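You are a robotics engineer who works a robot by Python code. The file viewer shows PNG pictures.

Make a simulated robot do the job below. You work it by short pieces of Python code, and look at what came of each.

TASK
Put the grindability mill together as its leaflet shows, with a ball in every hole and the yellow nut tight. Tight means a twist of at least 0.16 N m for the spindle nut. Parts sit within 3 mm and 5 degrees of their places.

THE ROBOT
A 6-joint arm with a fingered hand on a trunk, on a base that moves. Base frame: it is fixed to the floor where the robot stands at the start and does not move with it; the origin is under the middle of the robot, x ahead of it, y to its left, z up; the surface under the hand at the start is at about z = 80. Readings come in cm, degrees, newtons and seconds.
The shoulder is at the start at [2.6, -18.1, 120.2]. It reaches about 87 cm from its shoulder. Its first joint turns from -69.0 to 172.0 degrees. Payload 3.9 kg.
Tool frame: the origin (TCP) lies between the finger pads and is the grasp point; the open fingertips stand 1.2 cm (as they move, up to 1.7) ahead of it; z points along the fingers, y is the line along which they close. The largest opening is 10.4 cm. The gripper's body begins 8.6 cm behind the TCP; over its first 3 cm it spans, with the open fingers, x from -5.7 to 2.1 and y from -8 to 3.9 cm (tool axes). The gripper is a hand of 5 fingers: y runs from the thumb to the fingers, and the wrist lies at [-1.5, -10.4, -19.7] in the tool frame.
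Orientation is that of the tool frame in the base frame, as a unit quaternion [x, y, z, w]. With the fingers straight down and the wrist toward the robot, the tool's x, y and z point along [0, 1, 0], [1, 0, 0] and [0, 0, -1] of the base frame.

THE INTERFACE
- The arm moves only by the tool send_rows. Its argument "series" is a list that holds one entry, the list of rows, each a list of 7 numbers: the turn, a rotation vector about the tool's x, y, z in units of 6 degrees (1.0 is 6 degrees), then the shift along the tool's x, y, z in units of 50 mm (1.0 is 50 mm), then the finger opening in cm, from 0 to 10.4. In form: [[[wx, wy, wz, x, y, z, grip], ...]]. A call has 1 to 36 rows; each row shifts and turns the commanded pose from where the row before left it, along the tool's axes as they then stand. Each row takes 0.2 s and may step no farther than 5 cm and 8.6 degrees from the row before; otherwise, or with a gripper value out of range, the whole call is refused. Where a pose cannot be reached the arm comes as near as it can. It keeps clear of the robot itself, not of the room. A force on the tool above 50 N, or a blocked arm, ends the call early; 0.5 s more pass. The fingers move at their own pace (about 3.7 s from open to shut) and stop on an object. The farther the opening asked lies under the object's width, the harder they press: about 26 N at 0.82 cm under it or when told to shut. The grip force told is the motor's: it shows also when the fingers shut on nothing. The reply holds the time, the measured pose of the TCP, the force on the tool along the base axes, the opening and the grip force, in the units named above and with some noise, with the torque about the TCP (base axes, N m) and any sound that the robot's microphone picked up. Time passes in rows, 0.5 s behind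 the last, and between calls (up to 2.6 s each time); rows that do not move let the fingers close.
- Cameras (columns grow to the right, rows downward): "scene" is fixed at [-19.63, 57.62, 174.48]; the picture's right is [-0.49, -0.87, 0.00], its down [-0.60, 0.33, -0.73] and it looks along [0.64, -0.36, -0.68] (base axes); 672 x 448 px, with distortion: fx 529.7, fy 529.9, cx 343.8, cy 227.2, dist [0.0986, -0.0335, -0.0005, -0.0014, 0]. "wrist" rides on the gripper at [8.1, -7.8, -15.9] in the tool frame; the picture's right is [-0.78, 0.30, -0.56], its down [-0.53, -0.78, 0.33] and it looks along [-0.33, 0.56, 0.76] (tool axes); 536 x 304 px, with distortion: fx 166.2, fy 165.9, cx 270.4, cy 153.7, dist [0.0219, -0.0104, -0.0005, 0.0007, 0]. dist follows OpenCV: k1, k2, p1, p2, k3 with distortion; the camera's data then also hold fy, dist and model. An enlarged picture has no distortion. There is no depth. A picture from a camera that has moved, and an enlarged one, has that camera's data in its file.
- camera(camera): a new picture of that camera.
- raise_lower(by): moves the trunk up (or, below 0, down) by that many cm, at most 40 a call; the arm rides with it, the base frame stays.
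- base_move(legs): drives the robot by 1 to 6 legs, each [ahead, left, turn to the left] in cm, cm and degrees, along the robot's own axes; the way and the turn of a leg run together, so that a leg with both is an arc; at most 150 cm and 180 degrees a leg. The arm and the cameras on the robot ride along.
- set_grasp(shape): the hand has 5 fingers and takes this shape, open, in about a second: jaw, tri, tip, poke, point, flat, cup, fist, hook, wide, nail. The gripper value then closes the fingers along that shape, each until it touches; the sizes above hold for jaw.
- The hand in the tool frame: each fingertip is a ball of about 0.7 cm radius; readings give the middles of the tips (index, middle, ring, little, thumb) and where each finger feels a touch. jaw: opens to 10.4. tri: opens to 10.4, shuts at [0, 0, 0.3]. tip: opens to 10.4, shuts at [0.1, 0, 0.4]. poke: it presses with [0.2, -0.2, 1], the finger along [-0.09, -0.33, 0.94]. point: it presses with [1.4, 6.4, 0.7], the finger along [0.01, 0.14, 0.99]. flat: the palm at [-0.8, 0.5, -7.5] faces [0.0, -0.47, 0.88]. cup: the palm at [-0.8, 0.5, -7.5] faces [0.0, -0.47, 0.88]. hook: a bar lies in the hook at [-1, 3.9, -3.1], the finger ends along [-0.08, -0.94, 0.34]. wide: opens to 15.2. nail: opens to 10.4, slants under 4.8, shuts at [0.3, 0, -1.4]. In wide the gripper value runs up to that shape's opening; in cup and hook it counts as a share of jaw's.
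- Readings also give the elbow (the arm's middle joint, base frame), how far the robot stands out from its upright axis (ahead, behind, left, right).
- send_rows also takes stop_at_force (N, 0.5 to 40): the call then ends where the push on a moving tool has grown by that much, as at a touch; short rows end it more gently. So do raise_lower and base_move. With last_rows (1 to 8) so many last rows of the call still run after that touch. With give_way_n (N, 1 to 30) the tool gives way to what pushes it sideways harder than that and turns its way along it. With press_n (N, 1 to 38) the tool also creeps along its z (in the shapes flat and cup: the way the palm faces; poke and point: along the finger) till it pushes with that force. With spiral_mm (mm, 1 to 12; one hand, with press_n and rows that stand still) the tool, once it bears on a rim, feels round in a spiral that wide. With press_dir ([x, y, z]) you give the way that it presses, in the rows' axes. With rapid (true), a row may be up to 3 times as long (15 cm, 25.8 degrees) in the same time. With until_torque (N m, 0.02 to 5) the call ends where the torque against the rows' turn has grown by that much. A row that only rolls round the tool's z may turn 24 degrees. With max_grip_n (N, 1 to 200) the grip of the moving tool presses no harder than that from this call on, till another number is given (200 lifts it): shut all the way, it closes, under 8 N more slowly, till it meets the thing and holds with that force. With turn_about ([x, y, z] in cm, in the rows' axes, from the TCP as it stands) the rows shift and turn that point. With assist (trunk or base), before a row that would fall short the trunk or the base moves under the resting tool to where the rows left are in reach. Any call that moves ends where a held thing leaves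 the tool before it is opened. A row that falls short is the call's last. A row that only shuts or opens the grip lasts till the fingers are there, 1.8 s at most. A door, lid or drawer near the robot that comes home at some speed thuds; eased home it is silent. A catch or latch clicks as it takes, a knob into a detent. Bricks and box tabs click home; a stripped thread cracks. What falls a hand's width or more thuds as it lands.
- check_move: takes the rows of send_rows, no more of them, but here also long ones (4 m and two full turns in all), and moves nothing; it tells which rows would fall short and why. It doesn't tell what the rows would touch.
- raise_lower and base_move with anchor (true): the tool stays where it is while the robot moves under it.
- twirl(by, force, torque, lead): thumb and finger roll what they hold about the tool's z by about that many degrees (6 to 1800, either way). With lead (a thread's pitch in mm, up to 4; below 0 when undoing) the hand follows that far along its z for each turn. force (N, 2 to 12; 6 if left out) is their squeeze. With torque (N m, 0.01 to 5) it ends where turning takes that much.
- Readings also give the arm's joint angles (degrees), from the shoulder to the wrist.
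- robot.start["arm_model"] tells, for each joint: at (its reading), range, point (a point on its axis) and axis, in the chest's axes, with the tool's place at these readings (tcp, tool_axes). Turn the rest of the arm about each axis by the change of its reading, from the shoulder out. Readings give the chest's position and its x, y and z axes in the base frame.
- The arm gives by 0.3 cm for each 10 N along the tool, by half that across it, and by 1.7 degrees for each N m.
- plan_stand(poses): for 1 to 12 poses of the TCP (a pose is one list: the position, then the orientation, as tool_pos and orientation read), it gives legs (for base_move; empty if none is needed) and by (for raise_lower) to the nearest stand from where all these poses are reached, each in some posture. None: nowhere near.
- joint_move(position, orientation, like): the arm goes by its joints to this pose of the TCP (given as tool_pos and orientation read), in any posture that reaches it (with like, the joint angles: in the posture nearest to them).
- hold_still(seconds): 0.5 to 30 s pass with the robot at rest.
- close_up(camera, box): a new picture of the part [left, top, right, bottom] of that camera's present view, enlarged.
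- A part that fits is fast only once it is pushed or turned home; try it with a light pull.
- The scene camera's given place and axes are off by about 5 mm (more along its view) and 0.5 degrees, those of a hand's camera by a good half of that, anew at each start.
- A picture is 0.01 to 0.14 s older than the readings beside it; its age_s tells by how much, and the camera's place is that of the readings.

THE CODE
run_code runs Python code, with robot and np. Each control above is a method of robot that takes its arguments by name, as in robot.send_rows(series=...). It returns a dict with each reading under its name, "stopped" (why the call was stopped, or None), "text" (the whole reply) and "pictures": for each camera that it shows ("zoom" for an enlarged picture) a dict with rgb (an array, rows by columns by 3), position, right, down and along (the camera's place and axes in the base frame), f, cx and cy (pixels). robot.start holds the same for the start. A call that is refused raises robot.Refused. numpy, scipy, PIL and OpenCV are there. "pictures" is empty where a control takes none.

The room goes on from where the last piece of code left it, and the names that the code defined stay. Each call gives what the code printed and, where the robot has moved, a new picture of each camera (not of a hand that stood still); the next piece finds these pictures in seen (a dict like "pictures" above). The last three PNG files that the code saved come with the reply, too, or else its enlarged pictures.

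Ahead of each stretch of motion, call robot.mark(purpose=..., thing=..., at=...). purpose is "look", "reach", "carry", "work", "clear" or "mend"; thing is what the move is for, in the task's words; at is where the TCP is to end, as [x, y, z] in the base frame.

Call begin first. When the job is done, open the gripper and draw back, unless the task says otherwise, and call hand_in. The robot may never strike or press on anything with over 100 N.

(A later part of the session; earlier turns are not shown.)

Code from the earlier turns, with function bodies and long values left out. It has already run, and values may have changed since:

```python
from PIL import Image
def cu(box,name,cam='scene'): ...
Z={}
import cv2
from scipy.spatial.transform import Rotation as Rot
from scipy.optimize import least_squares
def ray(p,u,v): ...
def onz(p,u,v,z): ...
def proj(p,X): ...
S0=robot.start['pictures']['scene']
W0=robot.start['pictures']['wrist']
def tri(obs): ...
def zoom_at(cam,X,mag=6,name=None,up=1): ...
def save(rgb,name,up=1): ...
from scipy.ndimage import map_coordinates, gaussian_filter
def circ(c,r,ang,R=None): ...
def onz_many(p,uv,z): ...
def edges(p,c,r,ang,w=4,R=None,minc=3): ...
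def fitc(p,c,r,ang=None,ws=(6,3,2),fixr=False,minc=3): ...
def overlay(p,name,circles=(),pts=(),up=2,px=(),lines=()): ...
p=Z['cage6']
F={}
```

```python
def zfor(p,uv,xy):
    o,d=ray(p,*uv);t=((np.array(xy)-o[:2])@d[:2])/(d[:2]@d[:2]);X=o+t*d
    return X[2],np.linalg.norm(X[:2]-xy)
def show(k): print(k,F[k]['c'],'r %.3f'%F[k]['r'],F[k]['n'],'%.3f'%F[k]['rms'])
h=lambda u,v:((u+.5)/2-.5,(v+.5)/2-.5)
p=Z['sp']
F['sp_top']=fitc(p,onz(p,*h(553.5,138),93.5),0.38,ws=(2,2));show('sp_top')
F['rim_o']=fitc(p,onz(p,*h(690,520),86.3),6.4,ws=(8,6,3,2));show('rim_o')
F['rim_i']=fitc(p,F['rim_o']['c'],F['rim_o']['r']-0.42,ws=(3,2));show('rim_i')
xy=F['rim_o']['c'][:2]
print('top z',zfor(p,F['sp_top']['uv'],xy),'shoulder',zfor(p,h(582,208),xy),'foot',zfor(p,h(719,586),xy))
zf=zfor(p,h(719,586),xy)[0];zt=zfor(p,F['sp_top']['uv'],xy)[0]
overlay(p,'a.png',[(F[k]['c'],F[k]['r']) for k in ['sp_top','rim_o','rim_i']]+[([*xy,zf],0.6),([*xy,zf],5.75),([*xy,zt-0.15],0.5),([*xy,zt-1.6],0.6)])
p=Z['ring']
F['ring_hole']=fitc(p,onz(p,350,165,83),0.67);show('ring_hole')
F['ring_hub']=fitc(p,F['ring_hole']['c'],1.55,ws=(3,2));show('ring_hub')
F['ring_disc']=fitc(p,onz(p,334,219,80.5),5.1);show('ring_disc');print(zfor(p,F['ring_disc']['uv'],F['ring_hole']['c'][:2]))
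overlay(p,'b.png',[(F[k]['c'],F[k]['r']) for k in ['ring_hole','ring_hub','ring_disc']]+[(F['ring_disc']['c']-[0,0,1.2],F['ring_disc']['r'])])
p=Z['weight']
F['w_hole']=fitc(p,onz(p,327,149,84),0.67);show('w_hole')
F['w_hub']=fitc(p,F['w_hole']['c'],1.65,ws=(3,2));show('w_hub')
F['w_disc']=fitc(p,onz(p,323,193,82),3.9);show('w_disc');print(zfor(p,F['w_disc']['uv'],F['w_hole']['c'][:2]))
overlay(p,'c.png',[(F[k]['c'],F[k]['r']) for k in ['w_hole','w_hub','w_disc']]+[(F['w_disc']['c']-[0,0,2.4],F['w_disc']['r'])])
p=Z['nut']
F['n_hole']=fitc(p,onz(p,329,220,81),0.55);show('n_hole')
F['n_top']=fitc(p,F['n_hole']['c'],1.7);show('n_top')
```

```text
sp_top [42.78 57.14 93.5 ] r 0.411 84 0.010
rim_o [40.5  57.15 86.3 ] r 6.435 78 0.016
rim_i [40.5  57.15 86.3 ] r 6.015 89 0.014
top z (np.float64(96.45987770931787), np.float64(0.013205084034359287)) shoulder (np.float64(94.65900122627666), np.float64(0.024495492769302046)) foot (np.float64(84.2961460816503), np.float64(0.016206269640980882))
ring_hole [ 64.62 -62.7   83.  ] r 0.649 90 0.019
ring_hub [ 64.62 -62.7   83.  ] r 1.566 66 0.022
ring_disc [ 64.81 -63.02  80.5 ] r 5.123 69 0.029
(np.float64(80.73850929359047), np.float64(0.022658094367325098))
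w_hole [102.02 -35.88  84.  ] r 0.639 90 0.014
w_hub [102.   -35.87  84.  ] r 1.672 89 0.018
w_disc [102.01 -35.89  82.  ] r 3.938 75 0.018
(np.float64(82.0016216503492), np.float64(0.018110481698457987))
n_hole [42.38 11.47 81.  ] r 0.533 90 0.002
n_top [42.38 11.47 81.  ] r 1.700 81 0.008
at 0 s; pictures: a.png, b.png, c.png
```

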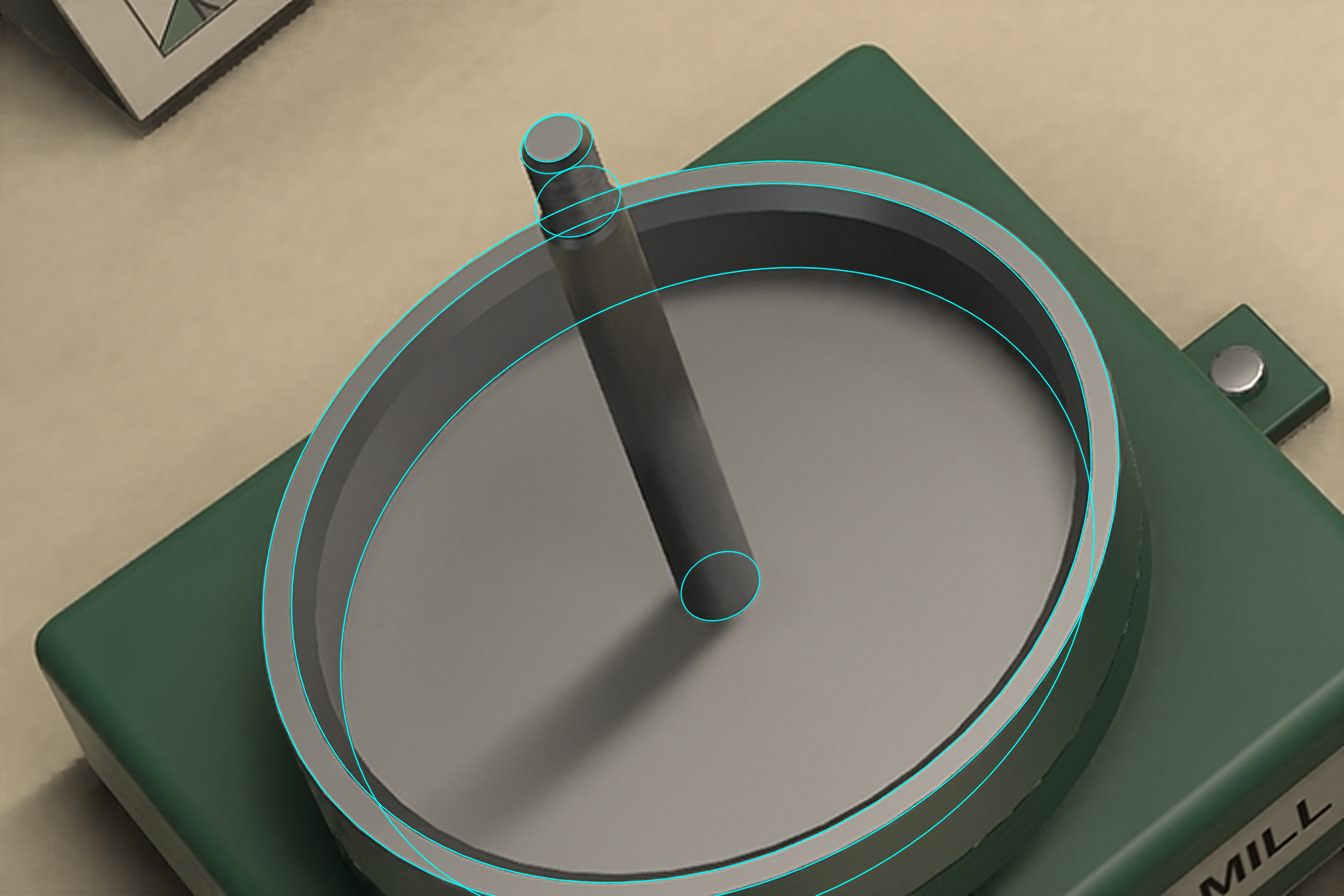

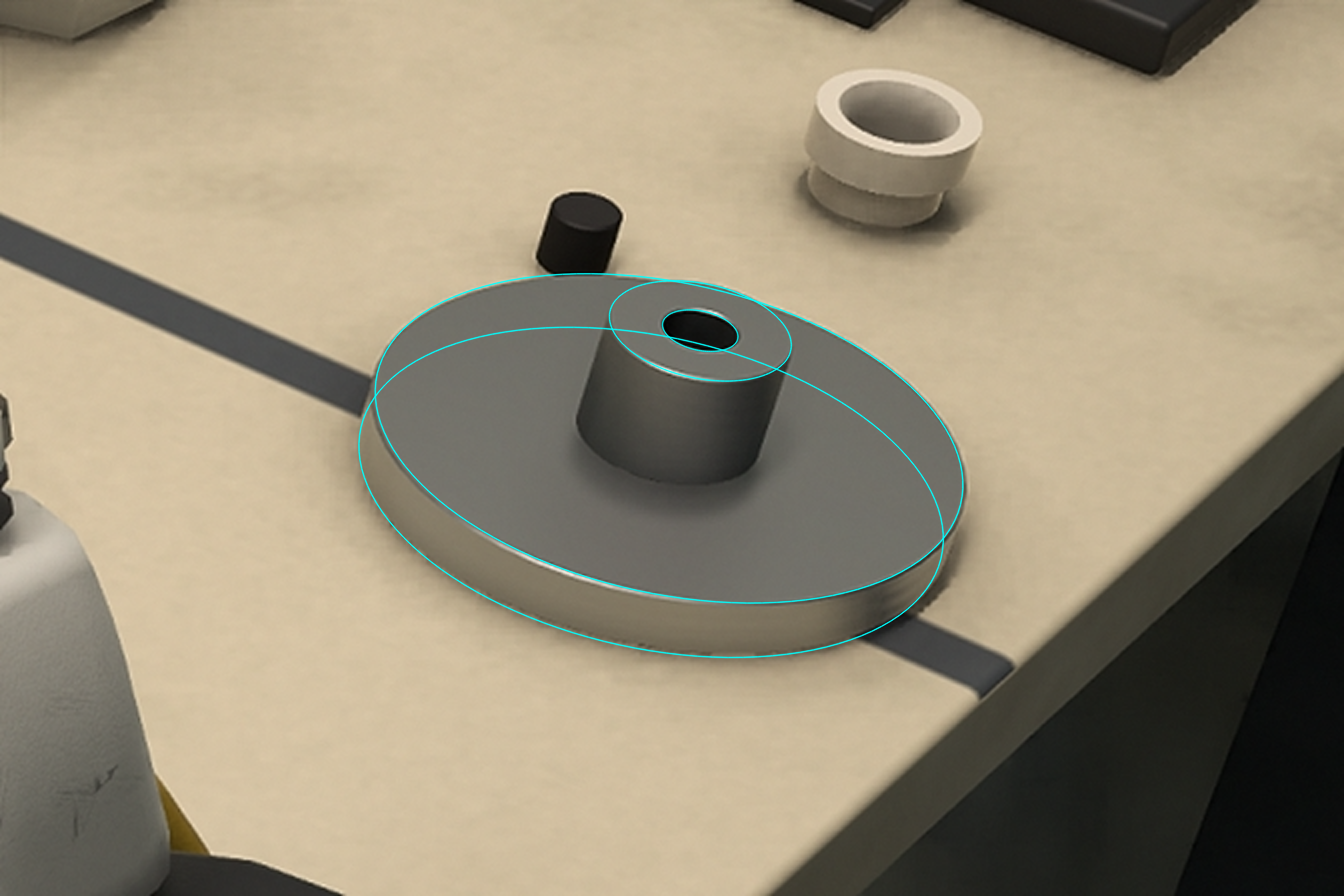

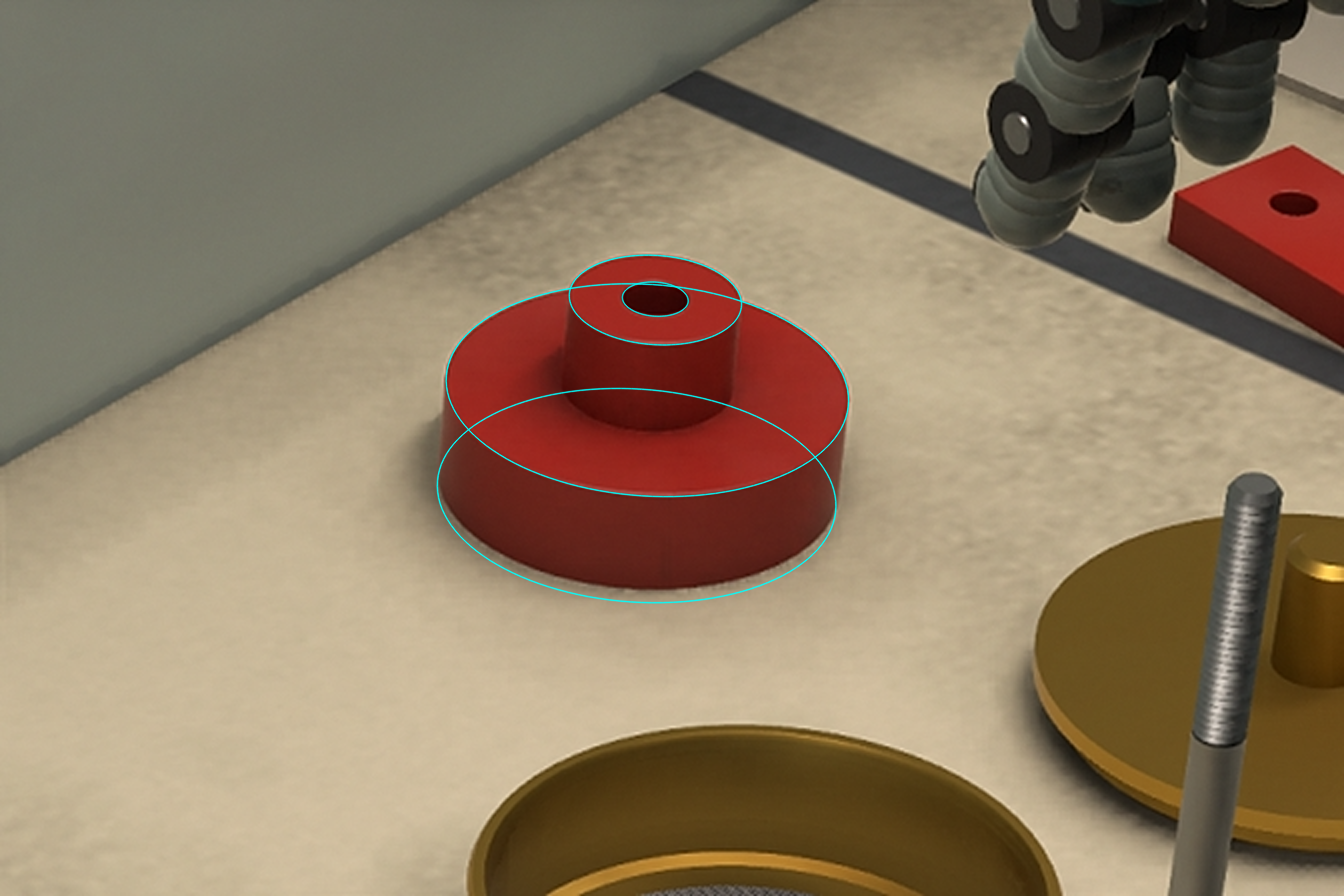

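```python
def mosaic(ims,name,cols=2):
    H=max(i.shape[0] for i in ims);W=max(i.shape[1] for i in ims);rows=(len(ims)+cols-1)//cols
    M=np.zeros((H*rows,W*cols,3),np.uint8)
    for k,i in enumerate(ims): M[(k//cols)*H:(k//cols)*H+i.shape[0],(k%cols)*W:(k%cols)*W+i.shape[1]]=i
    Image.fromarray(M).save(name)
r=robot.camera(camera='wrist');print(r['text']);print(r.keys())
for i in range(4):
    r=robot.camera(camera='wrist');p=r['pictures']['wrist'];print(p['position'].tolist(),p['along'].tolist(),p['right'].tolist(),r.get('tool_pos'),r.get('orientation'))
R0=Rot.from_quat(robot.start['orientation']).as_matrix();P0=np.array(robot.start['tool_pos'])
tips=P0+np.array(robot.start['fingertips'])@R0.T
Z['tipS']=zoom_at('scene',P0+[0,0,3],7)
overlay(Z['tipS'],'a.png',pts=tips)
Z['tipWi']=zoom_at('wrist',tips[0],6);Z['tipWt']=zoom_at('wrist',tips[4],6)
mosaic([overlay(Z['tipWi'],'t.png',pts=tips,up=1),overlay(Z['tipWt'],'t.png',pts=tips,up=1)],'b.png')
save(W0['rgb'],'c.png',2.5)
import os;os.remove('t.png')
```

```text
taken
dict_keys(['stopped', 'text', 'taken', 'pictures'])
[51.47, -6.49, 128.42] [0.5556, -0.3348, -0.7611] [0.2954, -0.7762, 0.5571] None None
[51.47, -6.49, 128.42] [0.5556, -0.3348, -0.7611] [0.2954, -0.7762, 0.5571] None None
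[51.47, -6.49, 128.42] [0.5556, -0.3348, -0.7611] [0.2954, -0.7762, 0.5571] None None
[51.47, -6.49, 128.42] [0.5556, -0.3348, -0.7611] [0.2954, -0.7762, 0.5571] None None
at 0 s; pictures: a.png, b.png, c.png
```

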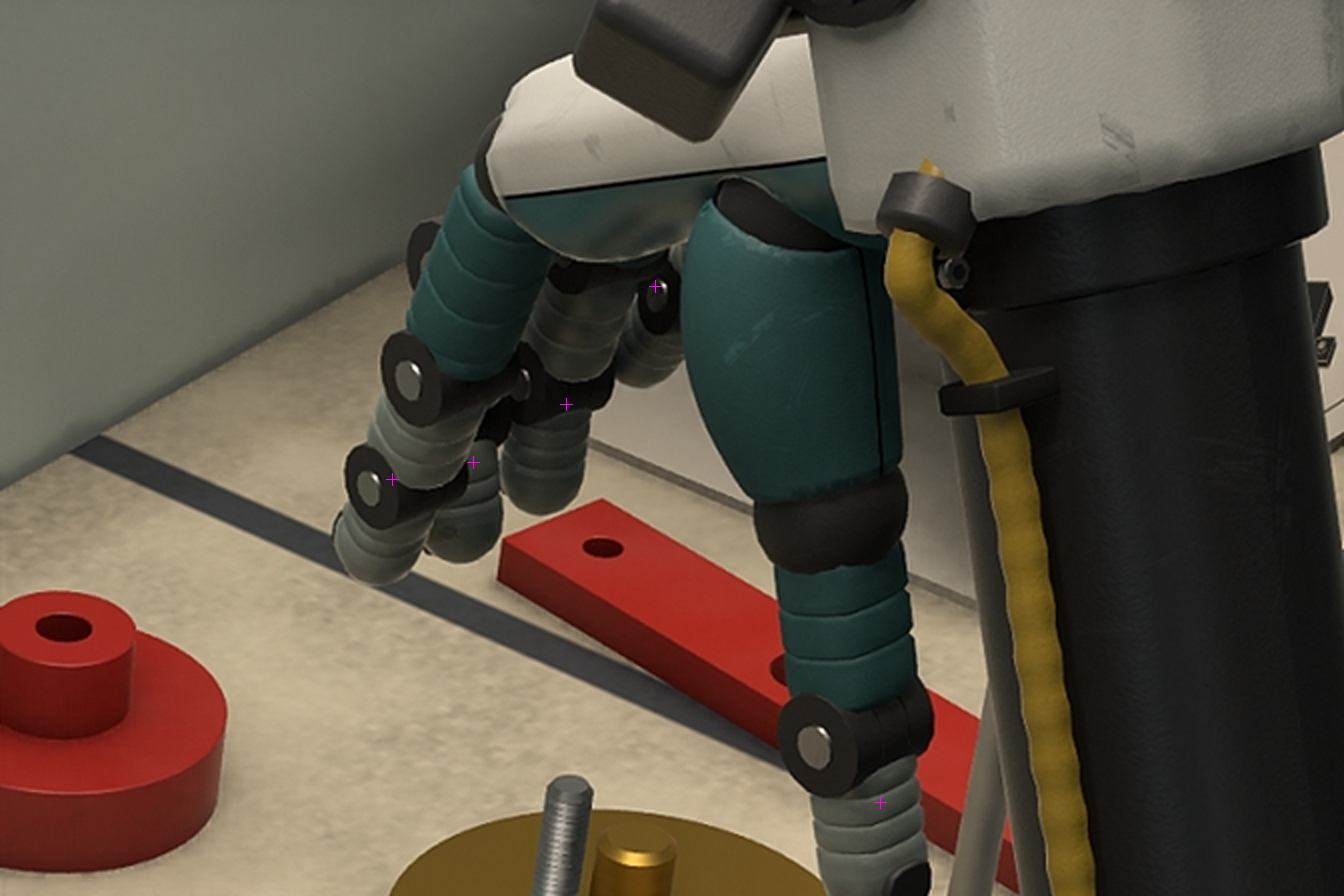

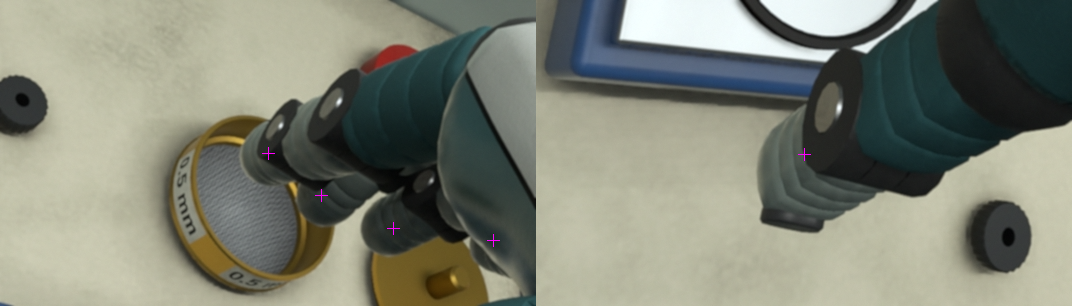

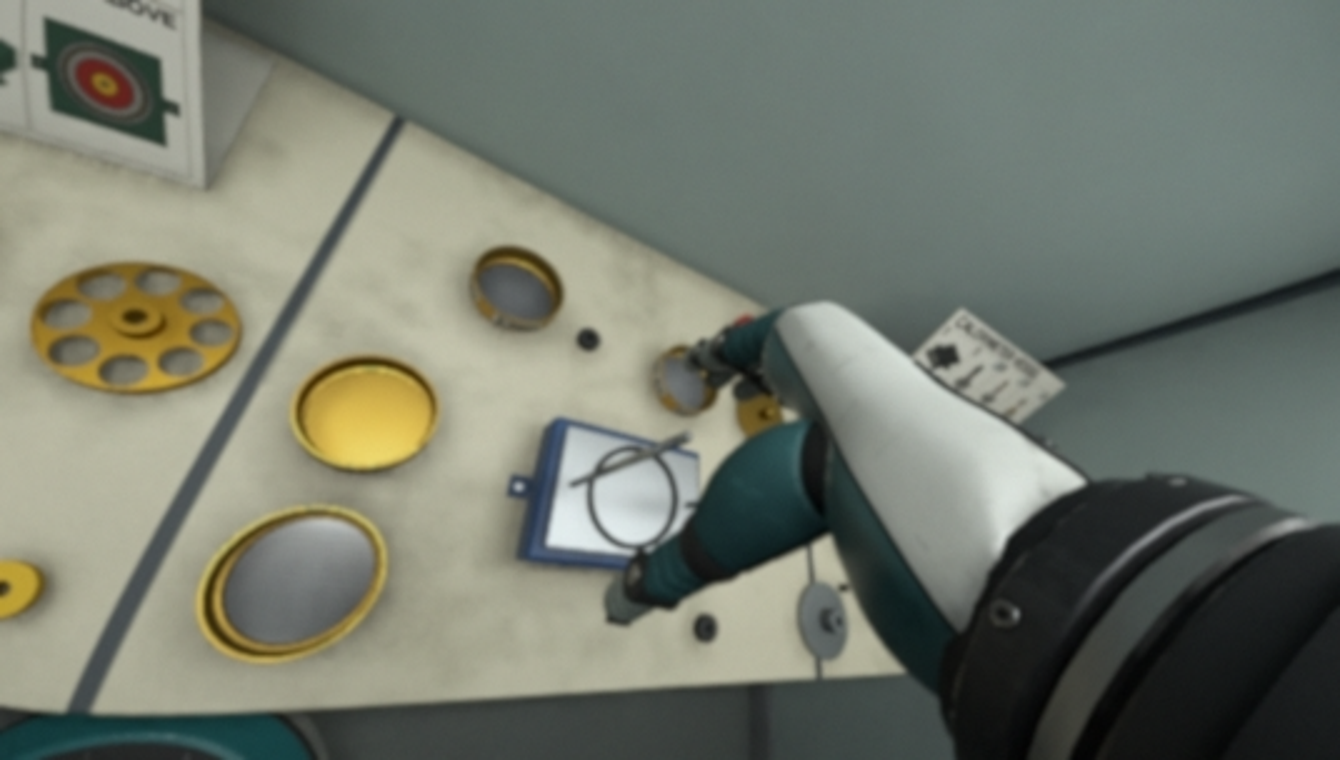

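```python
LM={'bnut':onz(S0,382,174,80),'lug':onz(S0,427.5,216.5,79),'rod':None,'leaf':None,'tapeF':onz(S0,430,305,79),'tapeB':onz(S0,260,190,79)}
wuv={'bnut':(589,339),'lug':(518,487),'rod':(686,437),'leaf':(105,84),'tapeF':(80,710),'tapeB':(400,120)}
suv={'bnut':(382,174),'lug':(427.5,216.5),'rod':(449,125),'leaf':(252.5,232),'tapeF':(430,305),'tapeB':(260,190)}
def zoom_px(cam,u,v,mag):
    H,W=(448,672) if cam=='scene' else (304,536)
    w=W/mag/2;h=H/mag/2
    u=min(max(u,w),W-w);v=min(max(v,h),H-h)
    return robot.close_up(camera=cam,box=[float(u-w),float(v-h),float(u+w),float(v+h)])['pictures']['zoom']
def crop(p,s=100,up=2):
    H,W=p['rgb'].shape[:2];im=p['rgb'][H//2-s:H//2+s,W//2-s:W//2+s]
    return cv2.resize(im.astype(np.uint8),None,fx=up,fy=up,interpolation=cv2.INTER_CUBIC)
for k in wuv:
    Z['S'+k]=zoom_px('scene',*suv[k],8);Z['W'+k]=zoom_px('wrist',wuv[k][0]/2.5,wuv[k][1]/2.5,8)
mosaic([crop(Z['S'+k]) for k in wuv],'a.png',3);mosaic([crop(Z['W'+k]) for k in wuv],'b.png',3)
Z['Wcage']=zoom_px('wrist',54,130,5)
mosaic([cv2.resize(Z[k]['rgb'],None,fx=2,fy=2,interpolation=cv2.INTER_CUBIC) for k in ['tipWi','tipWt']],'c.png',1)
```

```text
at 0 s; pictures: a.png, b.png, c.png
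```

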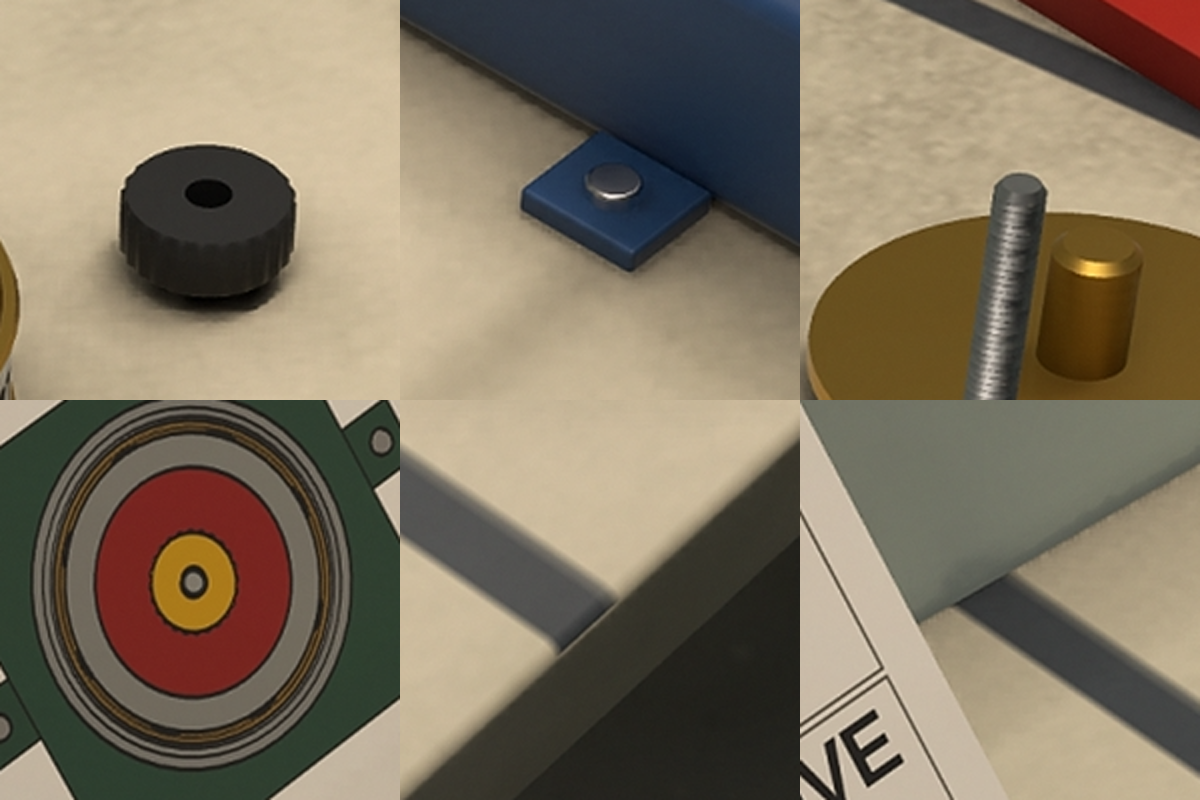

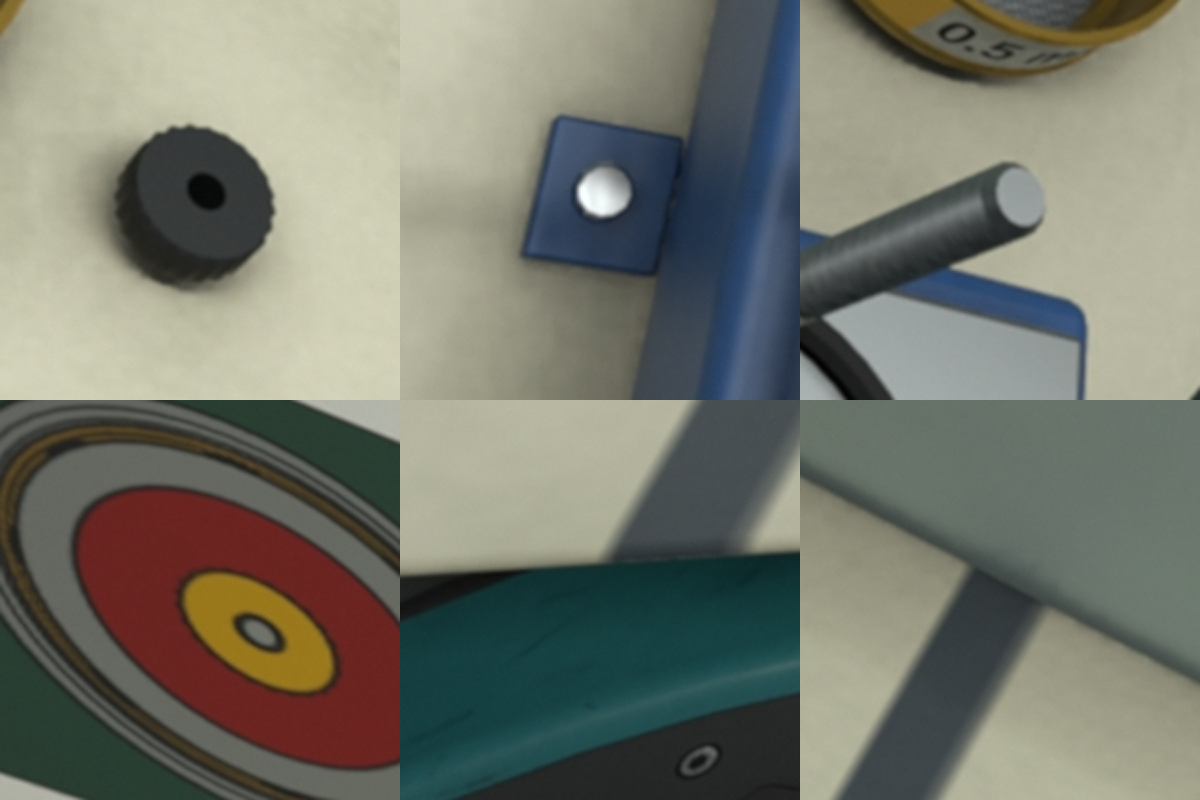

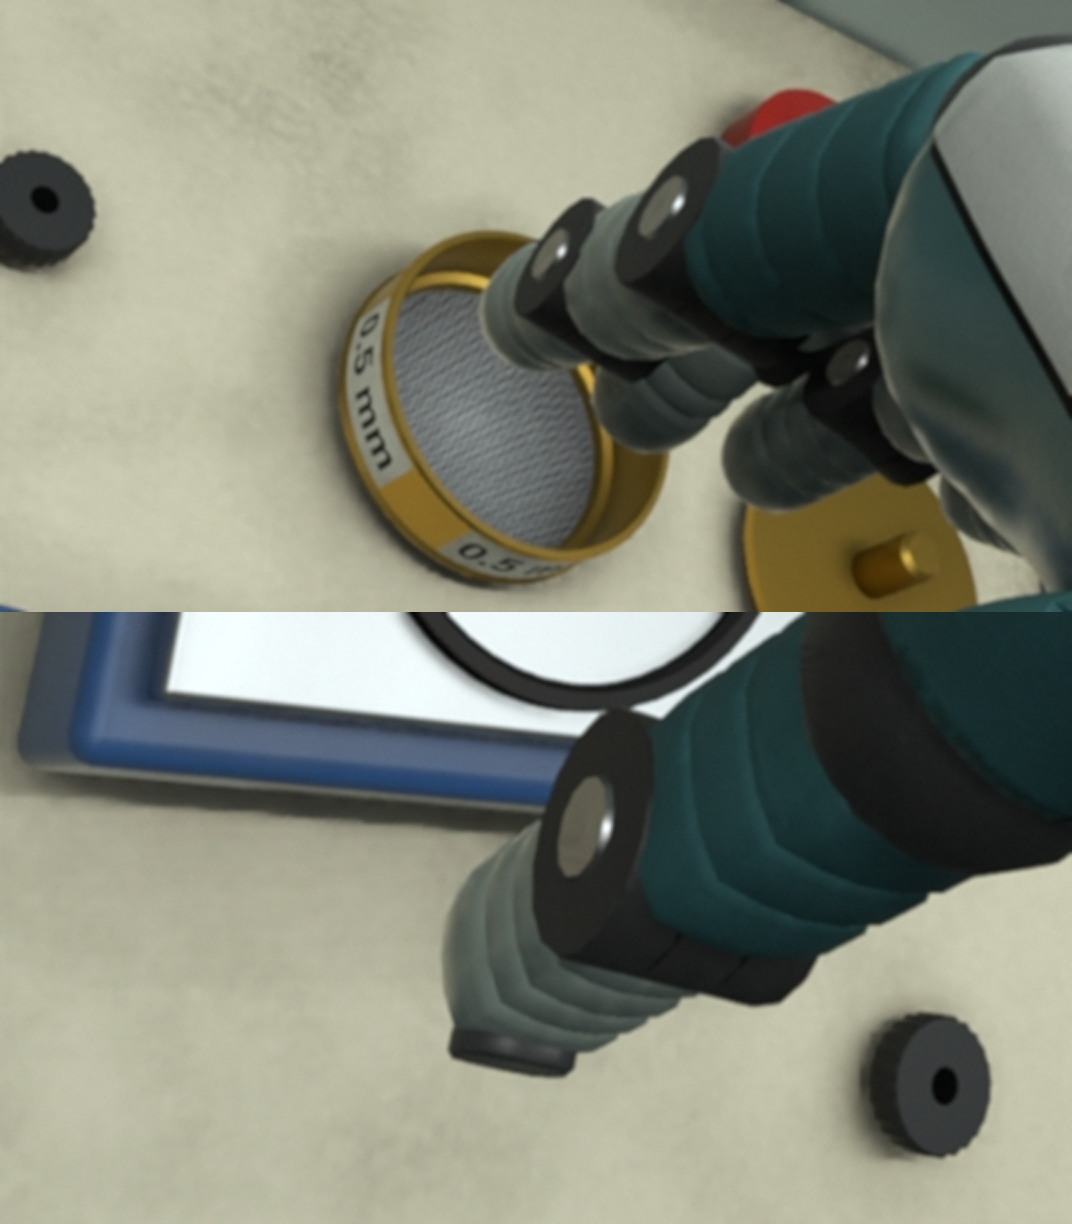

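```python
SPOS=np.array(S0['position'])
def iss(p): return p.get('_s',np.allclose(p['position'],SPOS))
CAL={'S':np.zeros(6),'W':np.zeros(6)}
def axes(p):
    A=np.array([p['right'],p['down'],p['along']]).T;U,_,V=np.linalg.svd(A);return U@V
def cor(p,c=None):
    if p.get('_c'): p=p['_raw']
    s=iss(p)
    if c is None: c=CAL['S' if s else 'W']
    A=axes(p);B=A@Rot.from_rotvec(np.radians(c[:3])).as_matrix()
    q=dict(p);q.update(position=np.array(p['position'])+A@c[3:],right=B[:,0],down=B[:,1],along=B[:,2],_c=True,_raw=p,_s=s);return q
OBS=[]  # (name, picture, uv, sigma px)
KNOWN={} # name -> (xyz, sigma)
def ob(n,p,uv,s=0.7): OBS.append((n,p['_raw'] if p.get('_c') else p,np.array(uv,float),s))
def cr(p,u,v,s=100):
    H,W=p['rgb'].shape[:2];a,b=h(u%400,v%400);return (a+W//2-s,b+H//2-s)
for k,a,b in [('bnut',(208,193.5),(206,191)),('lug',(613,180),(604,191)),('rod',(1020,184),(1020,196)),('leaf',(193.5,581.5),(259.5,632))]:
    ob(k,Z['S'+k],cr(Z['S'+k],*a));ob(k,Z['W'+k],cr(Z['W'+k],*b))
ob('cage',Z['cage6'],F['cage_hole']['uv'],.4)
f=fitc(Z['Wcage'],onz(Z['w1'],222,176.5,82.3),0.66,ws=(3,2));print(f['c'],f['r'],f['n']);ob('cage',Z['Wcage'],f['uv'],.4)
ob('ring',Z['ring'],F['ring_hole']['uv'],.5);ob('ring',Z['wring'],h(641,261),.6)
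ob('nut',Z['nut'],F['n_hole']['uv'],.5)
f=fitc(Z['wnut'],onz(Z['wnut'],*h(42,272),81.2),0.53,ws=(4,2));print(f['c'],f['r'],f['n']);ob('nut',Z['wnut'],f['uv'],.6)
for k,a,pw,b in [('s_dip',(369,487),'tipWi',(548,253)),('s_pip',(408,379),'tipWi',(661,207)),('s_th',(814,746),'tipWt',(584,826-612))]:
    ob(k,Z['tipS'],h(*a),1);ob(k,Z[pw],h(*b),1)
for i,(a,b) in enumerate([((381,543),(536,316)),((460,521),(647,398)),((542,473),(779,457))]):
    ob('tip%d'%i,Z['tipS'],h(*a),2);ob('tip%d'%i,Z['tipWi'],h(*b),2);KNOWN['tip%d'%i]=(tips[i],0.07)
ob('tip4',Z['hand'],(348,401),2);ob('tip4',Z['tipWt'],h(520,955-612),5);KNOWN['tip4']=(tips[4],0.07)
CONS=[] # functions of point dict -> residual
def bundle(verbose=True):
    names=sorted({o[0] for o in OBS});keys=sorted({tuple(o[1]['position']) for o in OBS if not iss(o[1])})
    X0=[]
    for n in names:
        o=[(cor(p),*uv) for m,p,uv,s in OBS if m==n]
        X0.append(KNOWN[n][0] if n in KNOWN else tri(o)[0])
    x0=np.r_[CAL['S'],CAL['W'],np.zeros(6*len(keys)),np.ravel(X0)];o0=12+6*len(keys)
    def fun(x,det=False):
        X={n:x[o0+3*i:o0+3*i+3] for i,n in enumerate(names)};r=[];D=[]
        for n,p,uv,s in OBS:
            if iss(p): c=x[:6]
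            else: j=keys.index(tuple(p['position']));c=x[6:12]+x[12+6*j:18+6*j]
            e=proj(cor(p,c),X[n])[0]-uv;r.append(e/s);D.append((n,'S' if iss(p) else 'W%d'%j,e))
        r.append(x[:6]/[.35,.35,.35,.35,.35,.6]);r.append(x[6:12]/[.2,.2,.2,.2,.2,.3])
        r.append(x[12:o0]/np.tile([.04,.04,.04,.03,.03,.03],len(keys)))
        for n,(v,s) in KNOWN.items(): r.append((X[n]-v)/s)
        for c in CONS: r.append(np.atleast_1d(c(X)))
        return (X,D) if det else np.concatenate(r)
    s=least_squares(fun,x0,loss='soft_l1',f_scale=2);X,D=fun(s.x,True)
    CAL['S']=s.x[:6].copy();CAL['W']=s.x[6:12].copy()
    sd=np.sqrt(np.diag(np.linalg.inv(s.jac.T@s.jac)))
    if verbose:
        print('S',CAL['S'],sd[:6]);print('W',CAL['W'],sd[6:12],'cost',s.cost)
        for j,k in enumerate(keys): print('pose',j,np.array(k),s.x[12+6*j:18+6*j])
        for i,n in enumerate(names): print(n,X[n],sd[o0+3*i:o0+3*i+3],' '.join('%s%s'%(c,np.round(e,1)) for m,c,e in D if m==n))
    return X
PT=bundle()
```

```text
[61.08 17.95 82.3 ] 0.6810743882602188 90
[42.81 11.22 81.2 ] 0.533300441524901 57
S [0.5  0.02 0.15 0.06 0.   0.01] [0.13 0.12 0.17 0.27 0.27 0.52]
W [-0.11 -0.07 -0.02  0.06 -0.13  0.25] [0.13 0.13 0.16 0.07 0.07 0.13] cost 5.6750061421691065
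pose 0 [ 51.47  -6.49 128.42] [-0. -0. -0.  0. -0.  0.]
bnut [ 83.91 -12.91  81.67] [0.18 0.12 0.22] S[-0. -0.] W0[-0.  0.]
cage [61.23 17.88 82.2 ] [0.15 0.17 0.21] S[-0.1 -0. ] W0[-0.   0.1]
leaf [75.   30.69 85.86] [0.18 0.21 0.22] S[-0. -0.] W0[-0.  0.]
lug [ 63.13 -14.32  80.8 ] [0.12 0.11 0.21] S[-0.1 -0. ] W0[0. 0.]
nut [43.07 10.99 81.61] [0.15 0.16 0.2 ] S[0.1 0. ] W0[-0.  -0.1]
ring [ 65.62 -63.92  83.5 ] [0.17 0.3  0.26] S[ 0. -0.] W0[-0.1 -0. ]
rod [ 64.33 -18.09 107.02] [0.09 0.08 0.11] S[-0.1 -0. ] W0[0.  0.1]
s_dip [ 64.67 -13.17 113.83] [0.11 0.08 0.11] S[-0. -0.] W0[-0.  0.]
s_pip [ 63.81 -12.98 116.2 ] [0.12 0.09 0.11] S[0.3 0.3] W0[ 0.  -0.2]
s_th [ 54.15 -13.67 114.44] [0.08 0.08 0.1 ] S[ 0.1 -0. ] W0[-0. -0.]
tip0 [ 65.19 -14.   112.3 ] [0.06 0.05 0.06] S[-0.4  0.6] W0[ 0.1 -0.4]
tip1 [ 65.31 -15.74 112.13] [0.06 0.05 0.06] S[0.3 1.4] W0[-0.3 -0.5]
tip2 [ 65.31 -17.38 112.64] [0.06 0.06 0.06] S[ 1.3 -0.7] W0[0.5 0.7]
tip4 [ 53.47 -14.59 112.4 ] [0.06 0.06 0.06] S[-2.5 -0.7] W0[2.1 0.1]
at 0 s; pictures: none, as the robot has not moved
```

```python
AM=robot.start['arm_model']
JI=[0,1,3,4,5,6]
AP=np.array(AM['point']);AA=np.array(AM['axis']);AT=np.array(AM['at']);RG=np.array(AM['range'])
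TC=np.array(AM['tcp']);TA=np.array(AM['tool_axes']).T
def fk(q,full=False):
    R=np.eye(3);t=np.zeros(3);pts=[]
    for j,a in zip(JI,q):
        pts.append(R@AP[j]+t)
        Q=Rot.from_rotvec(AA[j]/np.linalg.norm(AA[j])*np.radians(a-AT[j])).as_matrix()
        t=t+R@(AP[j]-Q@AP[j]);R=R@Q
    if full: return R@TC+t,R@TA,np.array(pts)
    return R@TC+t,R@TA
CH0=np.array(robot.start['chest position']);CA0=np.array(robot.start['chest axes']).T
print(CH0+CA0@fk(AT[JI])[0]);print(CA0@fk(AT[JI])[1]);print(CH0+fk(AT[JI],True)[2]@CA0.T)
print(fk([0,0,0,0,0,0],True))
def chest(x,y,hd,dz=0):
    Rz=Rot.from_euler('z',hd,degrees=True).as_matrix()
    return np.array([x,y,dz])+Rz@CH0,Rz@CA0
for k,z in [('sp_top',96.3),('rim_o',86.2)]: print(k,onz(cor(Z['sp']),*F[k]['uv'],z))
print('weight',onz(cor(Z['weight']),*F['w_hole']['uv'],84.2))
Sc=cor(S0)
E=np.array([onz(cor(Z['balls']),390,447,80),onz(cor(Z['balls']),671,190,80),onz(cor(Z['ring']),380,447,80),onz(cor(Z['ring']),671,185,80)]);print(E)
d=E[0]-E[-1];d/=np.linalg.norm(d);TT=d;NN=np.array([d[1],-d[0],0]);HD=np.degrees(np.arctan2(NN[1],NN[0]));print(HD,E@NN)
print('left edge',onz(Sc,29,318,80)@TT,onz(Sc,125,446,80)@TT,'back',onz(Sc,29,318,80)@NN)
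print('leaflet foot',[ (onz(Sc,*uv,80)@NN,onz(Sc,*uv,80)@TT) for uv in [(141,350),(280,240)]])
pb=cor(Z['base']);a=onz(pb,568,268,80);print('base corner',a,zfor(pb,(562,228),a[:2]))
cu([400,230,672,448],'a.png');cu([0,180,220,448],'b.png')
```

```text
[ 59.12 -14.44 112.85]
[[ 0.  1.  0.]
 [ 1. -0. -0.]
 [-0.  0. -1.]]
[[  2.63 -11.08 120.2 ]
 [  2.63 -18.05 120.2 ]
 [ 32.11 -10.2  107.03]
 [ 39.16  -9.57 114.29]
 [ 48.62 -15.91 132.54]
 [ 51.95 -15.92 128.16]]
(array([  0.39, -22.74, -85.31]), array([[ 0. ,  0.8, -0.6],
       [ 1. , -0. , -0. ],
       [-0. , -0.6, -0.8]]), array([[  3.74, -10.99,   0.11],
       [  3.74, -17.96,   0.12],
       [  6.8 , -18.  , -32.96],
       [  3.83, -18.01, -42.67],
       [  3.87, -24.21, -63.26],
       [  3.89, -24.22, -68.76]]))
sp_top [41.65 56.75 96.3 ]
rim_o [41.63 56.71 86.2 ]
weight [104.05 -37.59  84.2 ]
[[ 28.18  36.82  80.  ]
 [ 33.57  18.66  80.  ]
 [ 55.86 -56.65  80.  ]
 [ 62.08 -78.04  80.  ]]
16.443461541348366 [37.45 37.48 37.54 37.45]
left edge 55.55002282108743 55.67254632186538 back 98.34274907940025
leaflet foot [(np.float64(73.61862736138919), np.float64(43.48952811055152)), (np.float64(78.2981496548487), np.float64(1.935951449020243))]
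base corner [35.91 47.03 80.  ] (np.float64(83.5674556563956), np.float64(0.13565777463760598))
at 0 s; pictures: a.png, b.png
```

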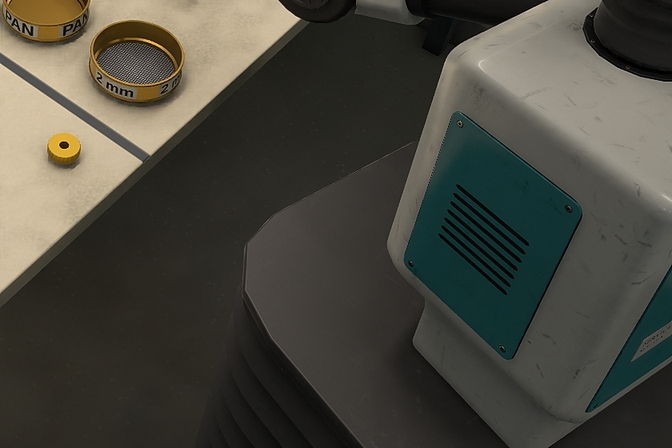

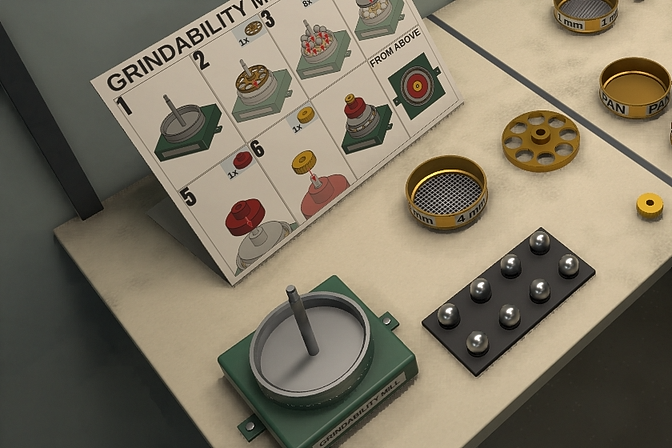

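```python
robot.mark(purpose='reach',thing='ball cage',at=[61.2,17.9,82.4])
r=robot.set_grasp(shape='tip');print(r['text']);LAST=r
Z['h2']=zoom_at('scene',P0+[0,0,3],5,'a.png',2)
Z['h2w']=zoom_px('wrist',295,185,2);save(Z['h2w']['rgb'],'b.png',2)
```

```text
clock: 0.9
tool_pos: [59.4, -14.58, 112.63]
orientation: [0.707, 0.707, 0.0, -0.001]
wrist_force: [0.1, -0.8, 0.4]
ft_torque: [-0.01, -0.01, -0.02]
finger_gap: 10.31
grasp_force: 0.2
shape: tip
fingertips: [[0.16, 5.85, 0.28], [-0.86, -0.35, -4.19], [-2.5, -0.77, -4.99], [-3.73, -1.05, -5.49], [0.02, -5.86, 0.18]]
joint angles: [64.2, -13.7, 0.0, 91.8, -13.9, -115.4, -0.5]
elbow: [32.28, -10.18, 106.83]
trunk travel left (down, up): [-30.7, 15.0]
robot x, y, heading: [-0.27, -0.2, -0.2]
stands out: [66.1, 28.4, 28.4, 28.4]
chest position: [-1.11, -0.09, 120.34]
chest axes: [[0.9981, 0.0001, -0.0623], [0.0, 1.0, 0.0014], [0.0623, -0.0014, 0.9981]]
at 1 s; pictures: scene, wrist, a.png, b.png
```

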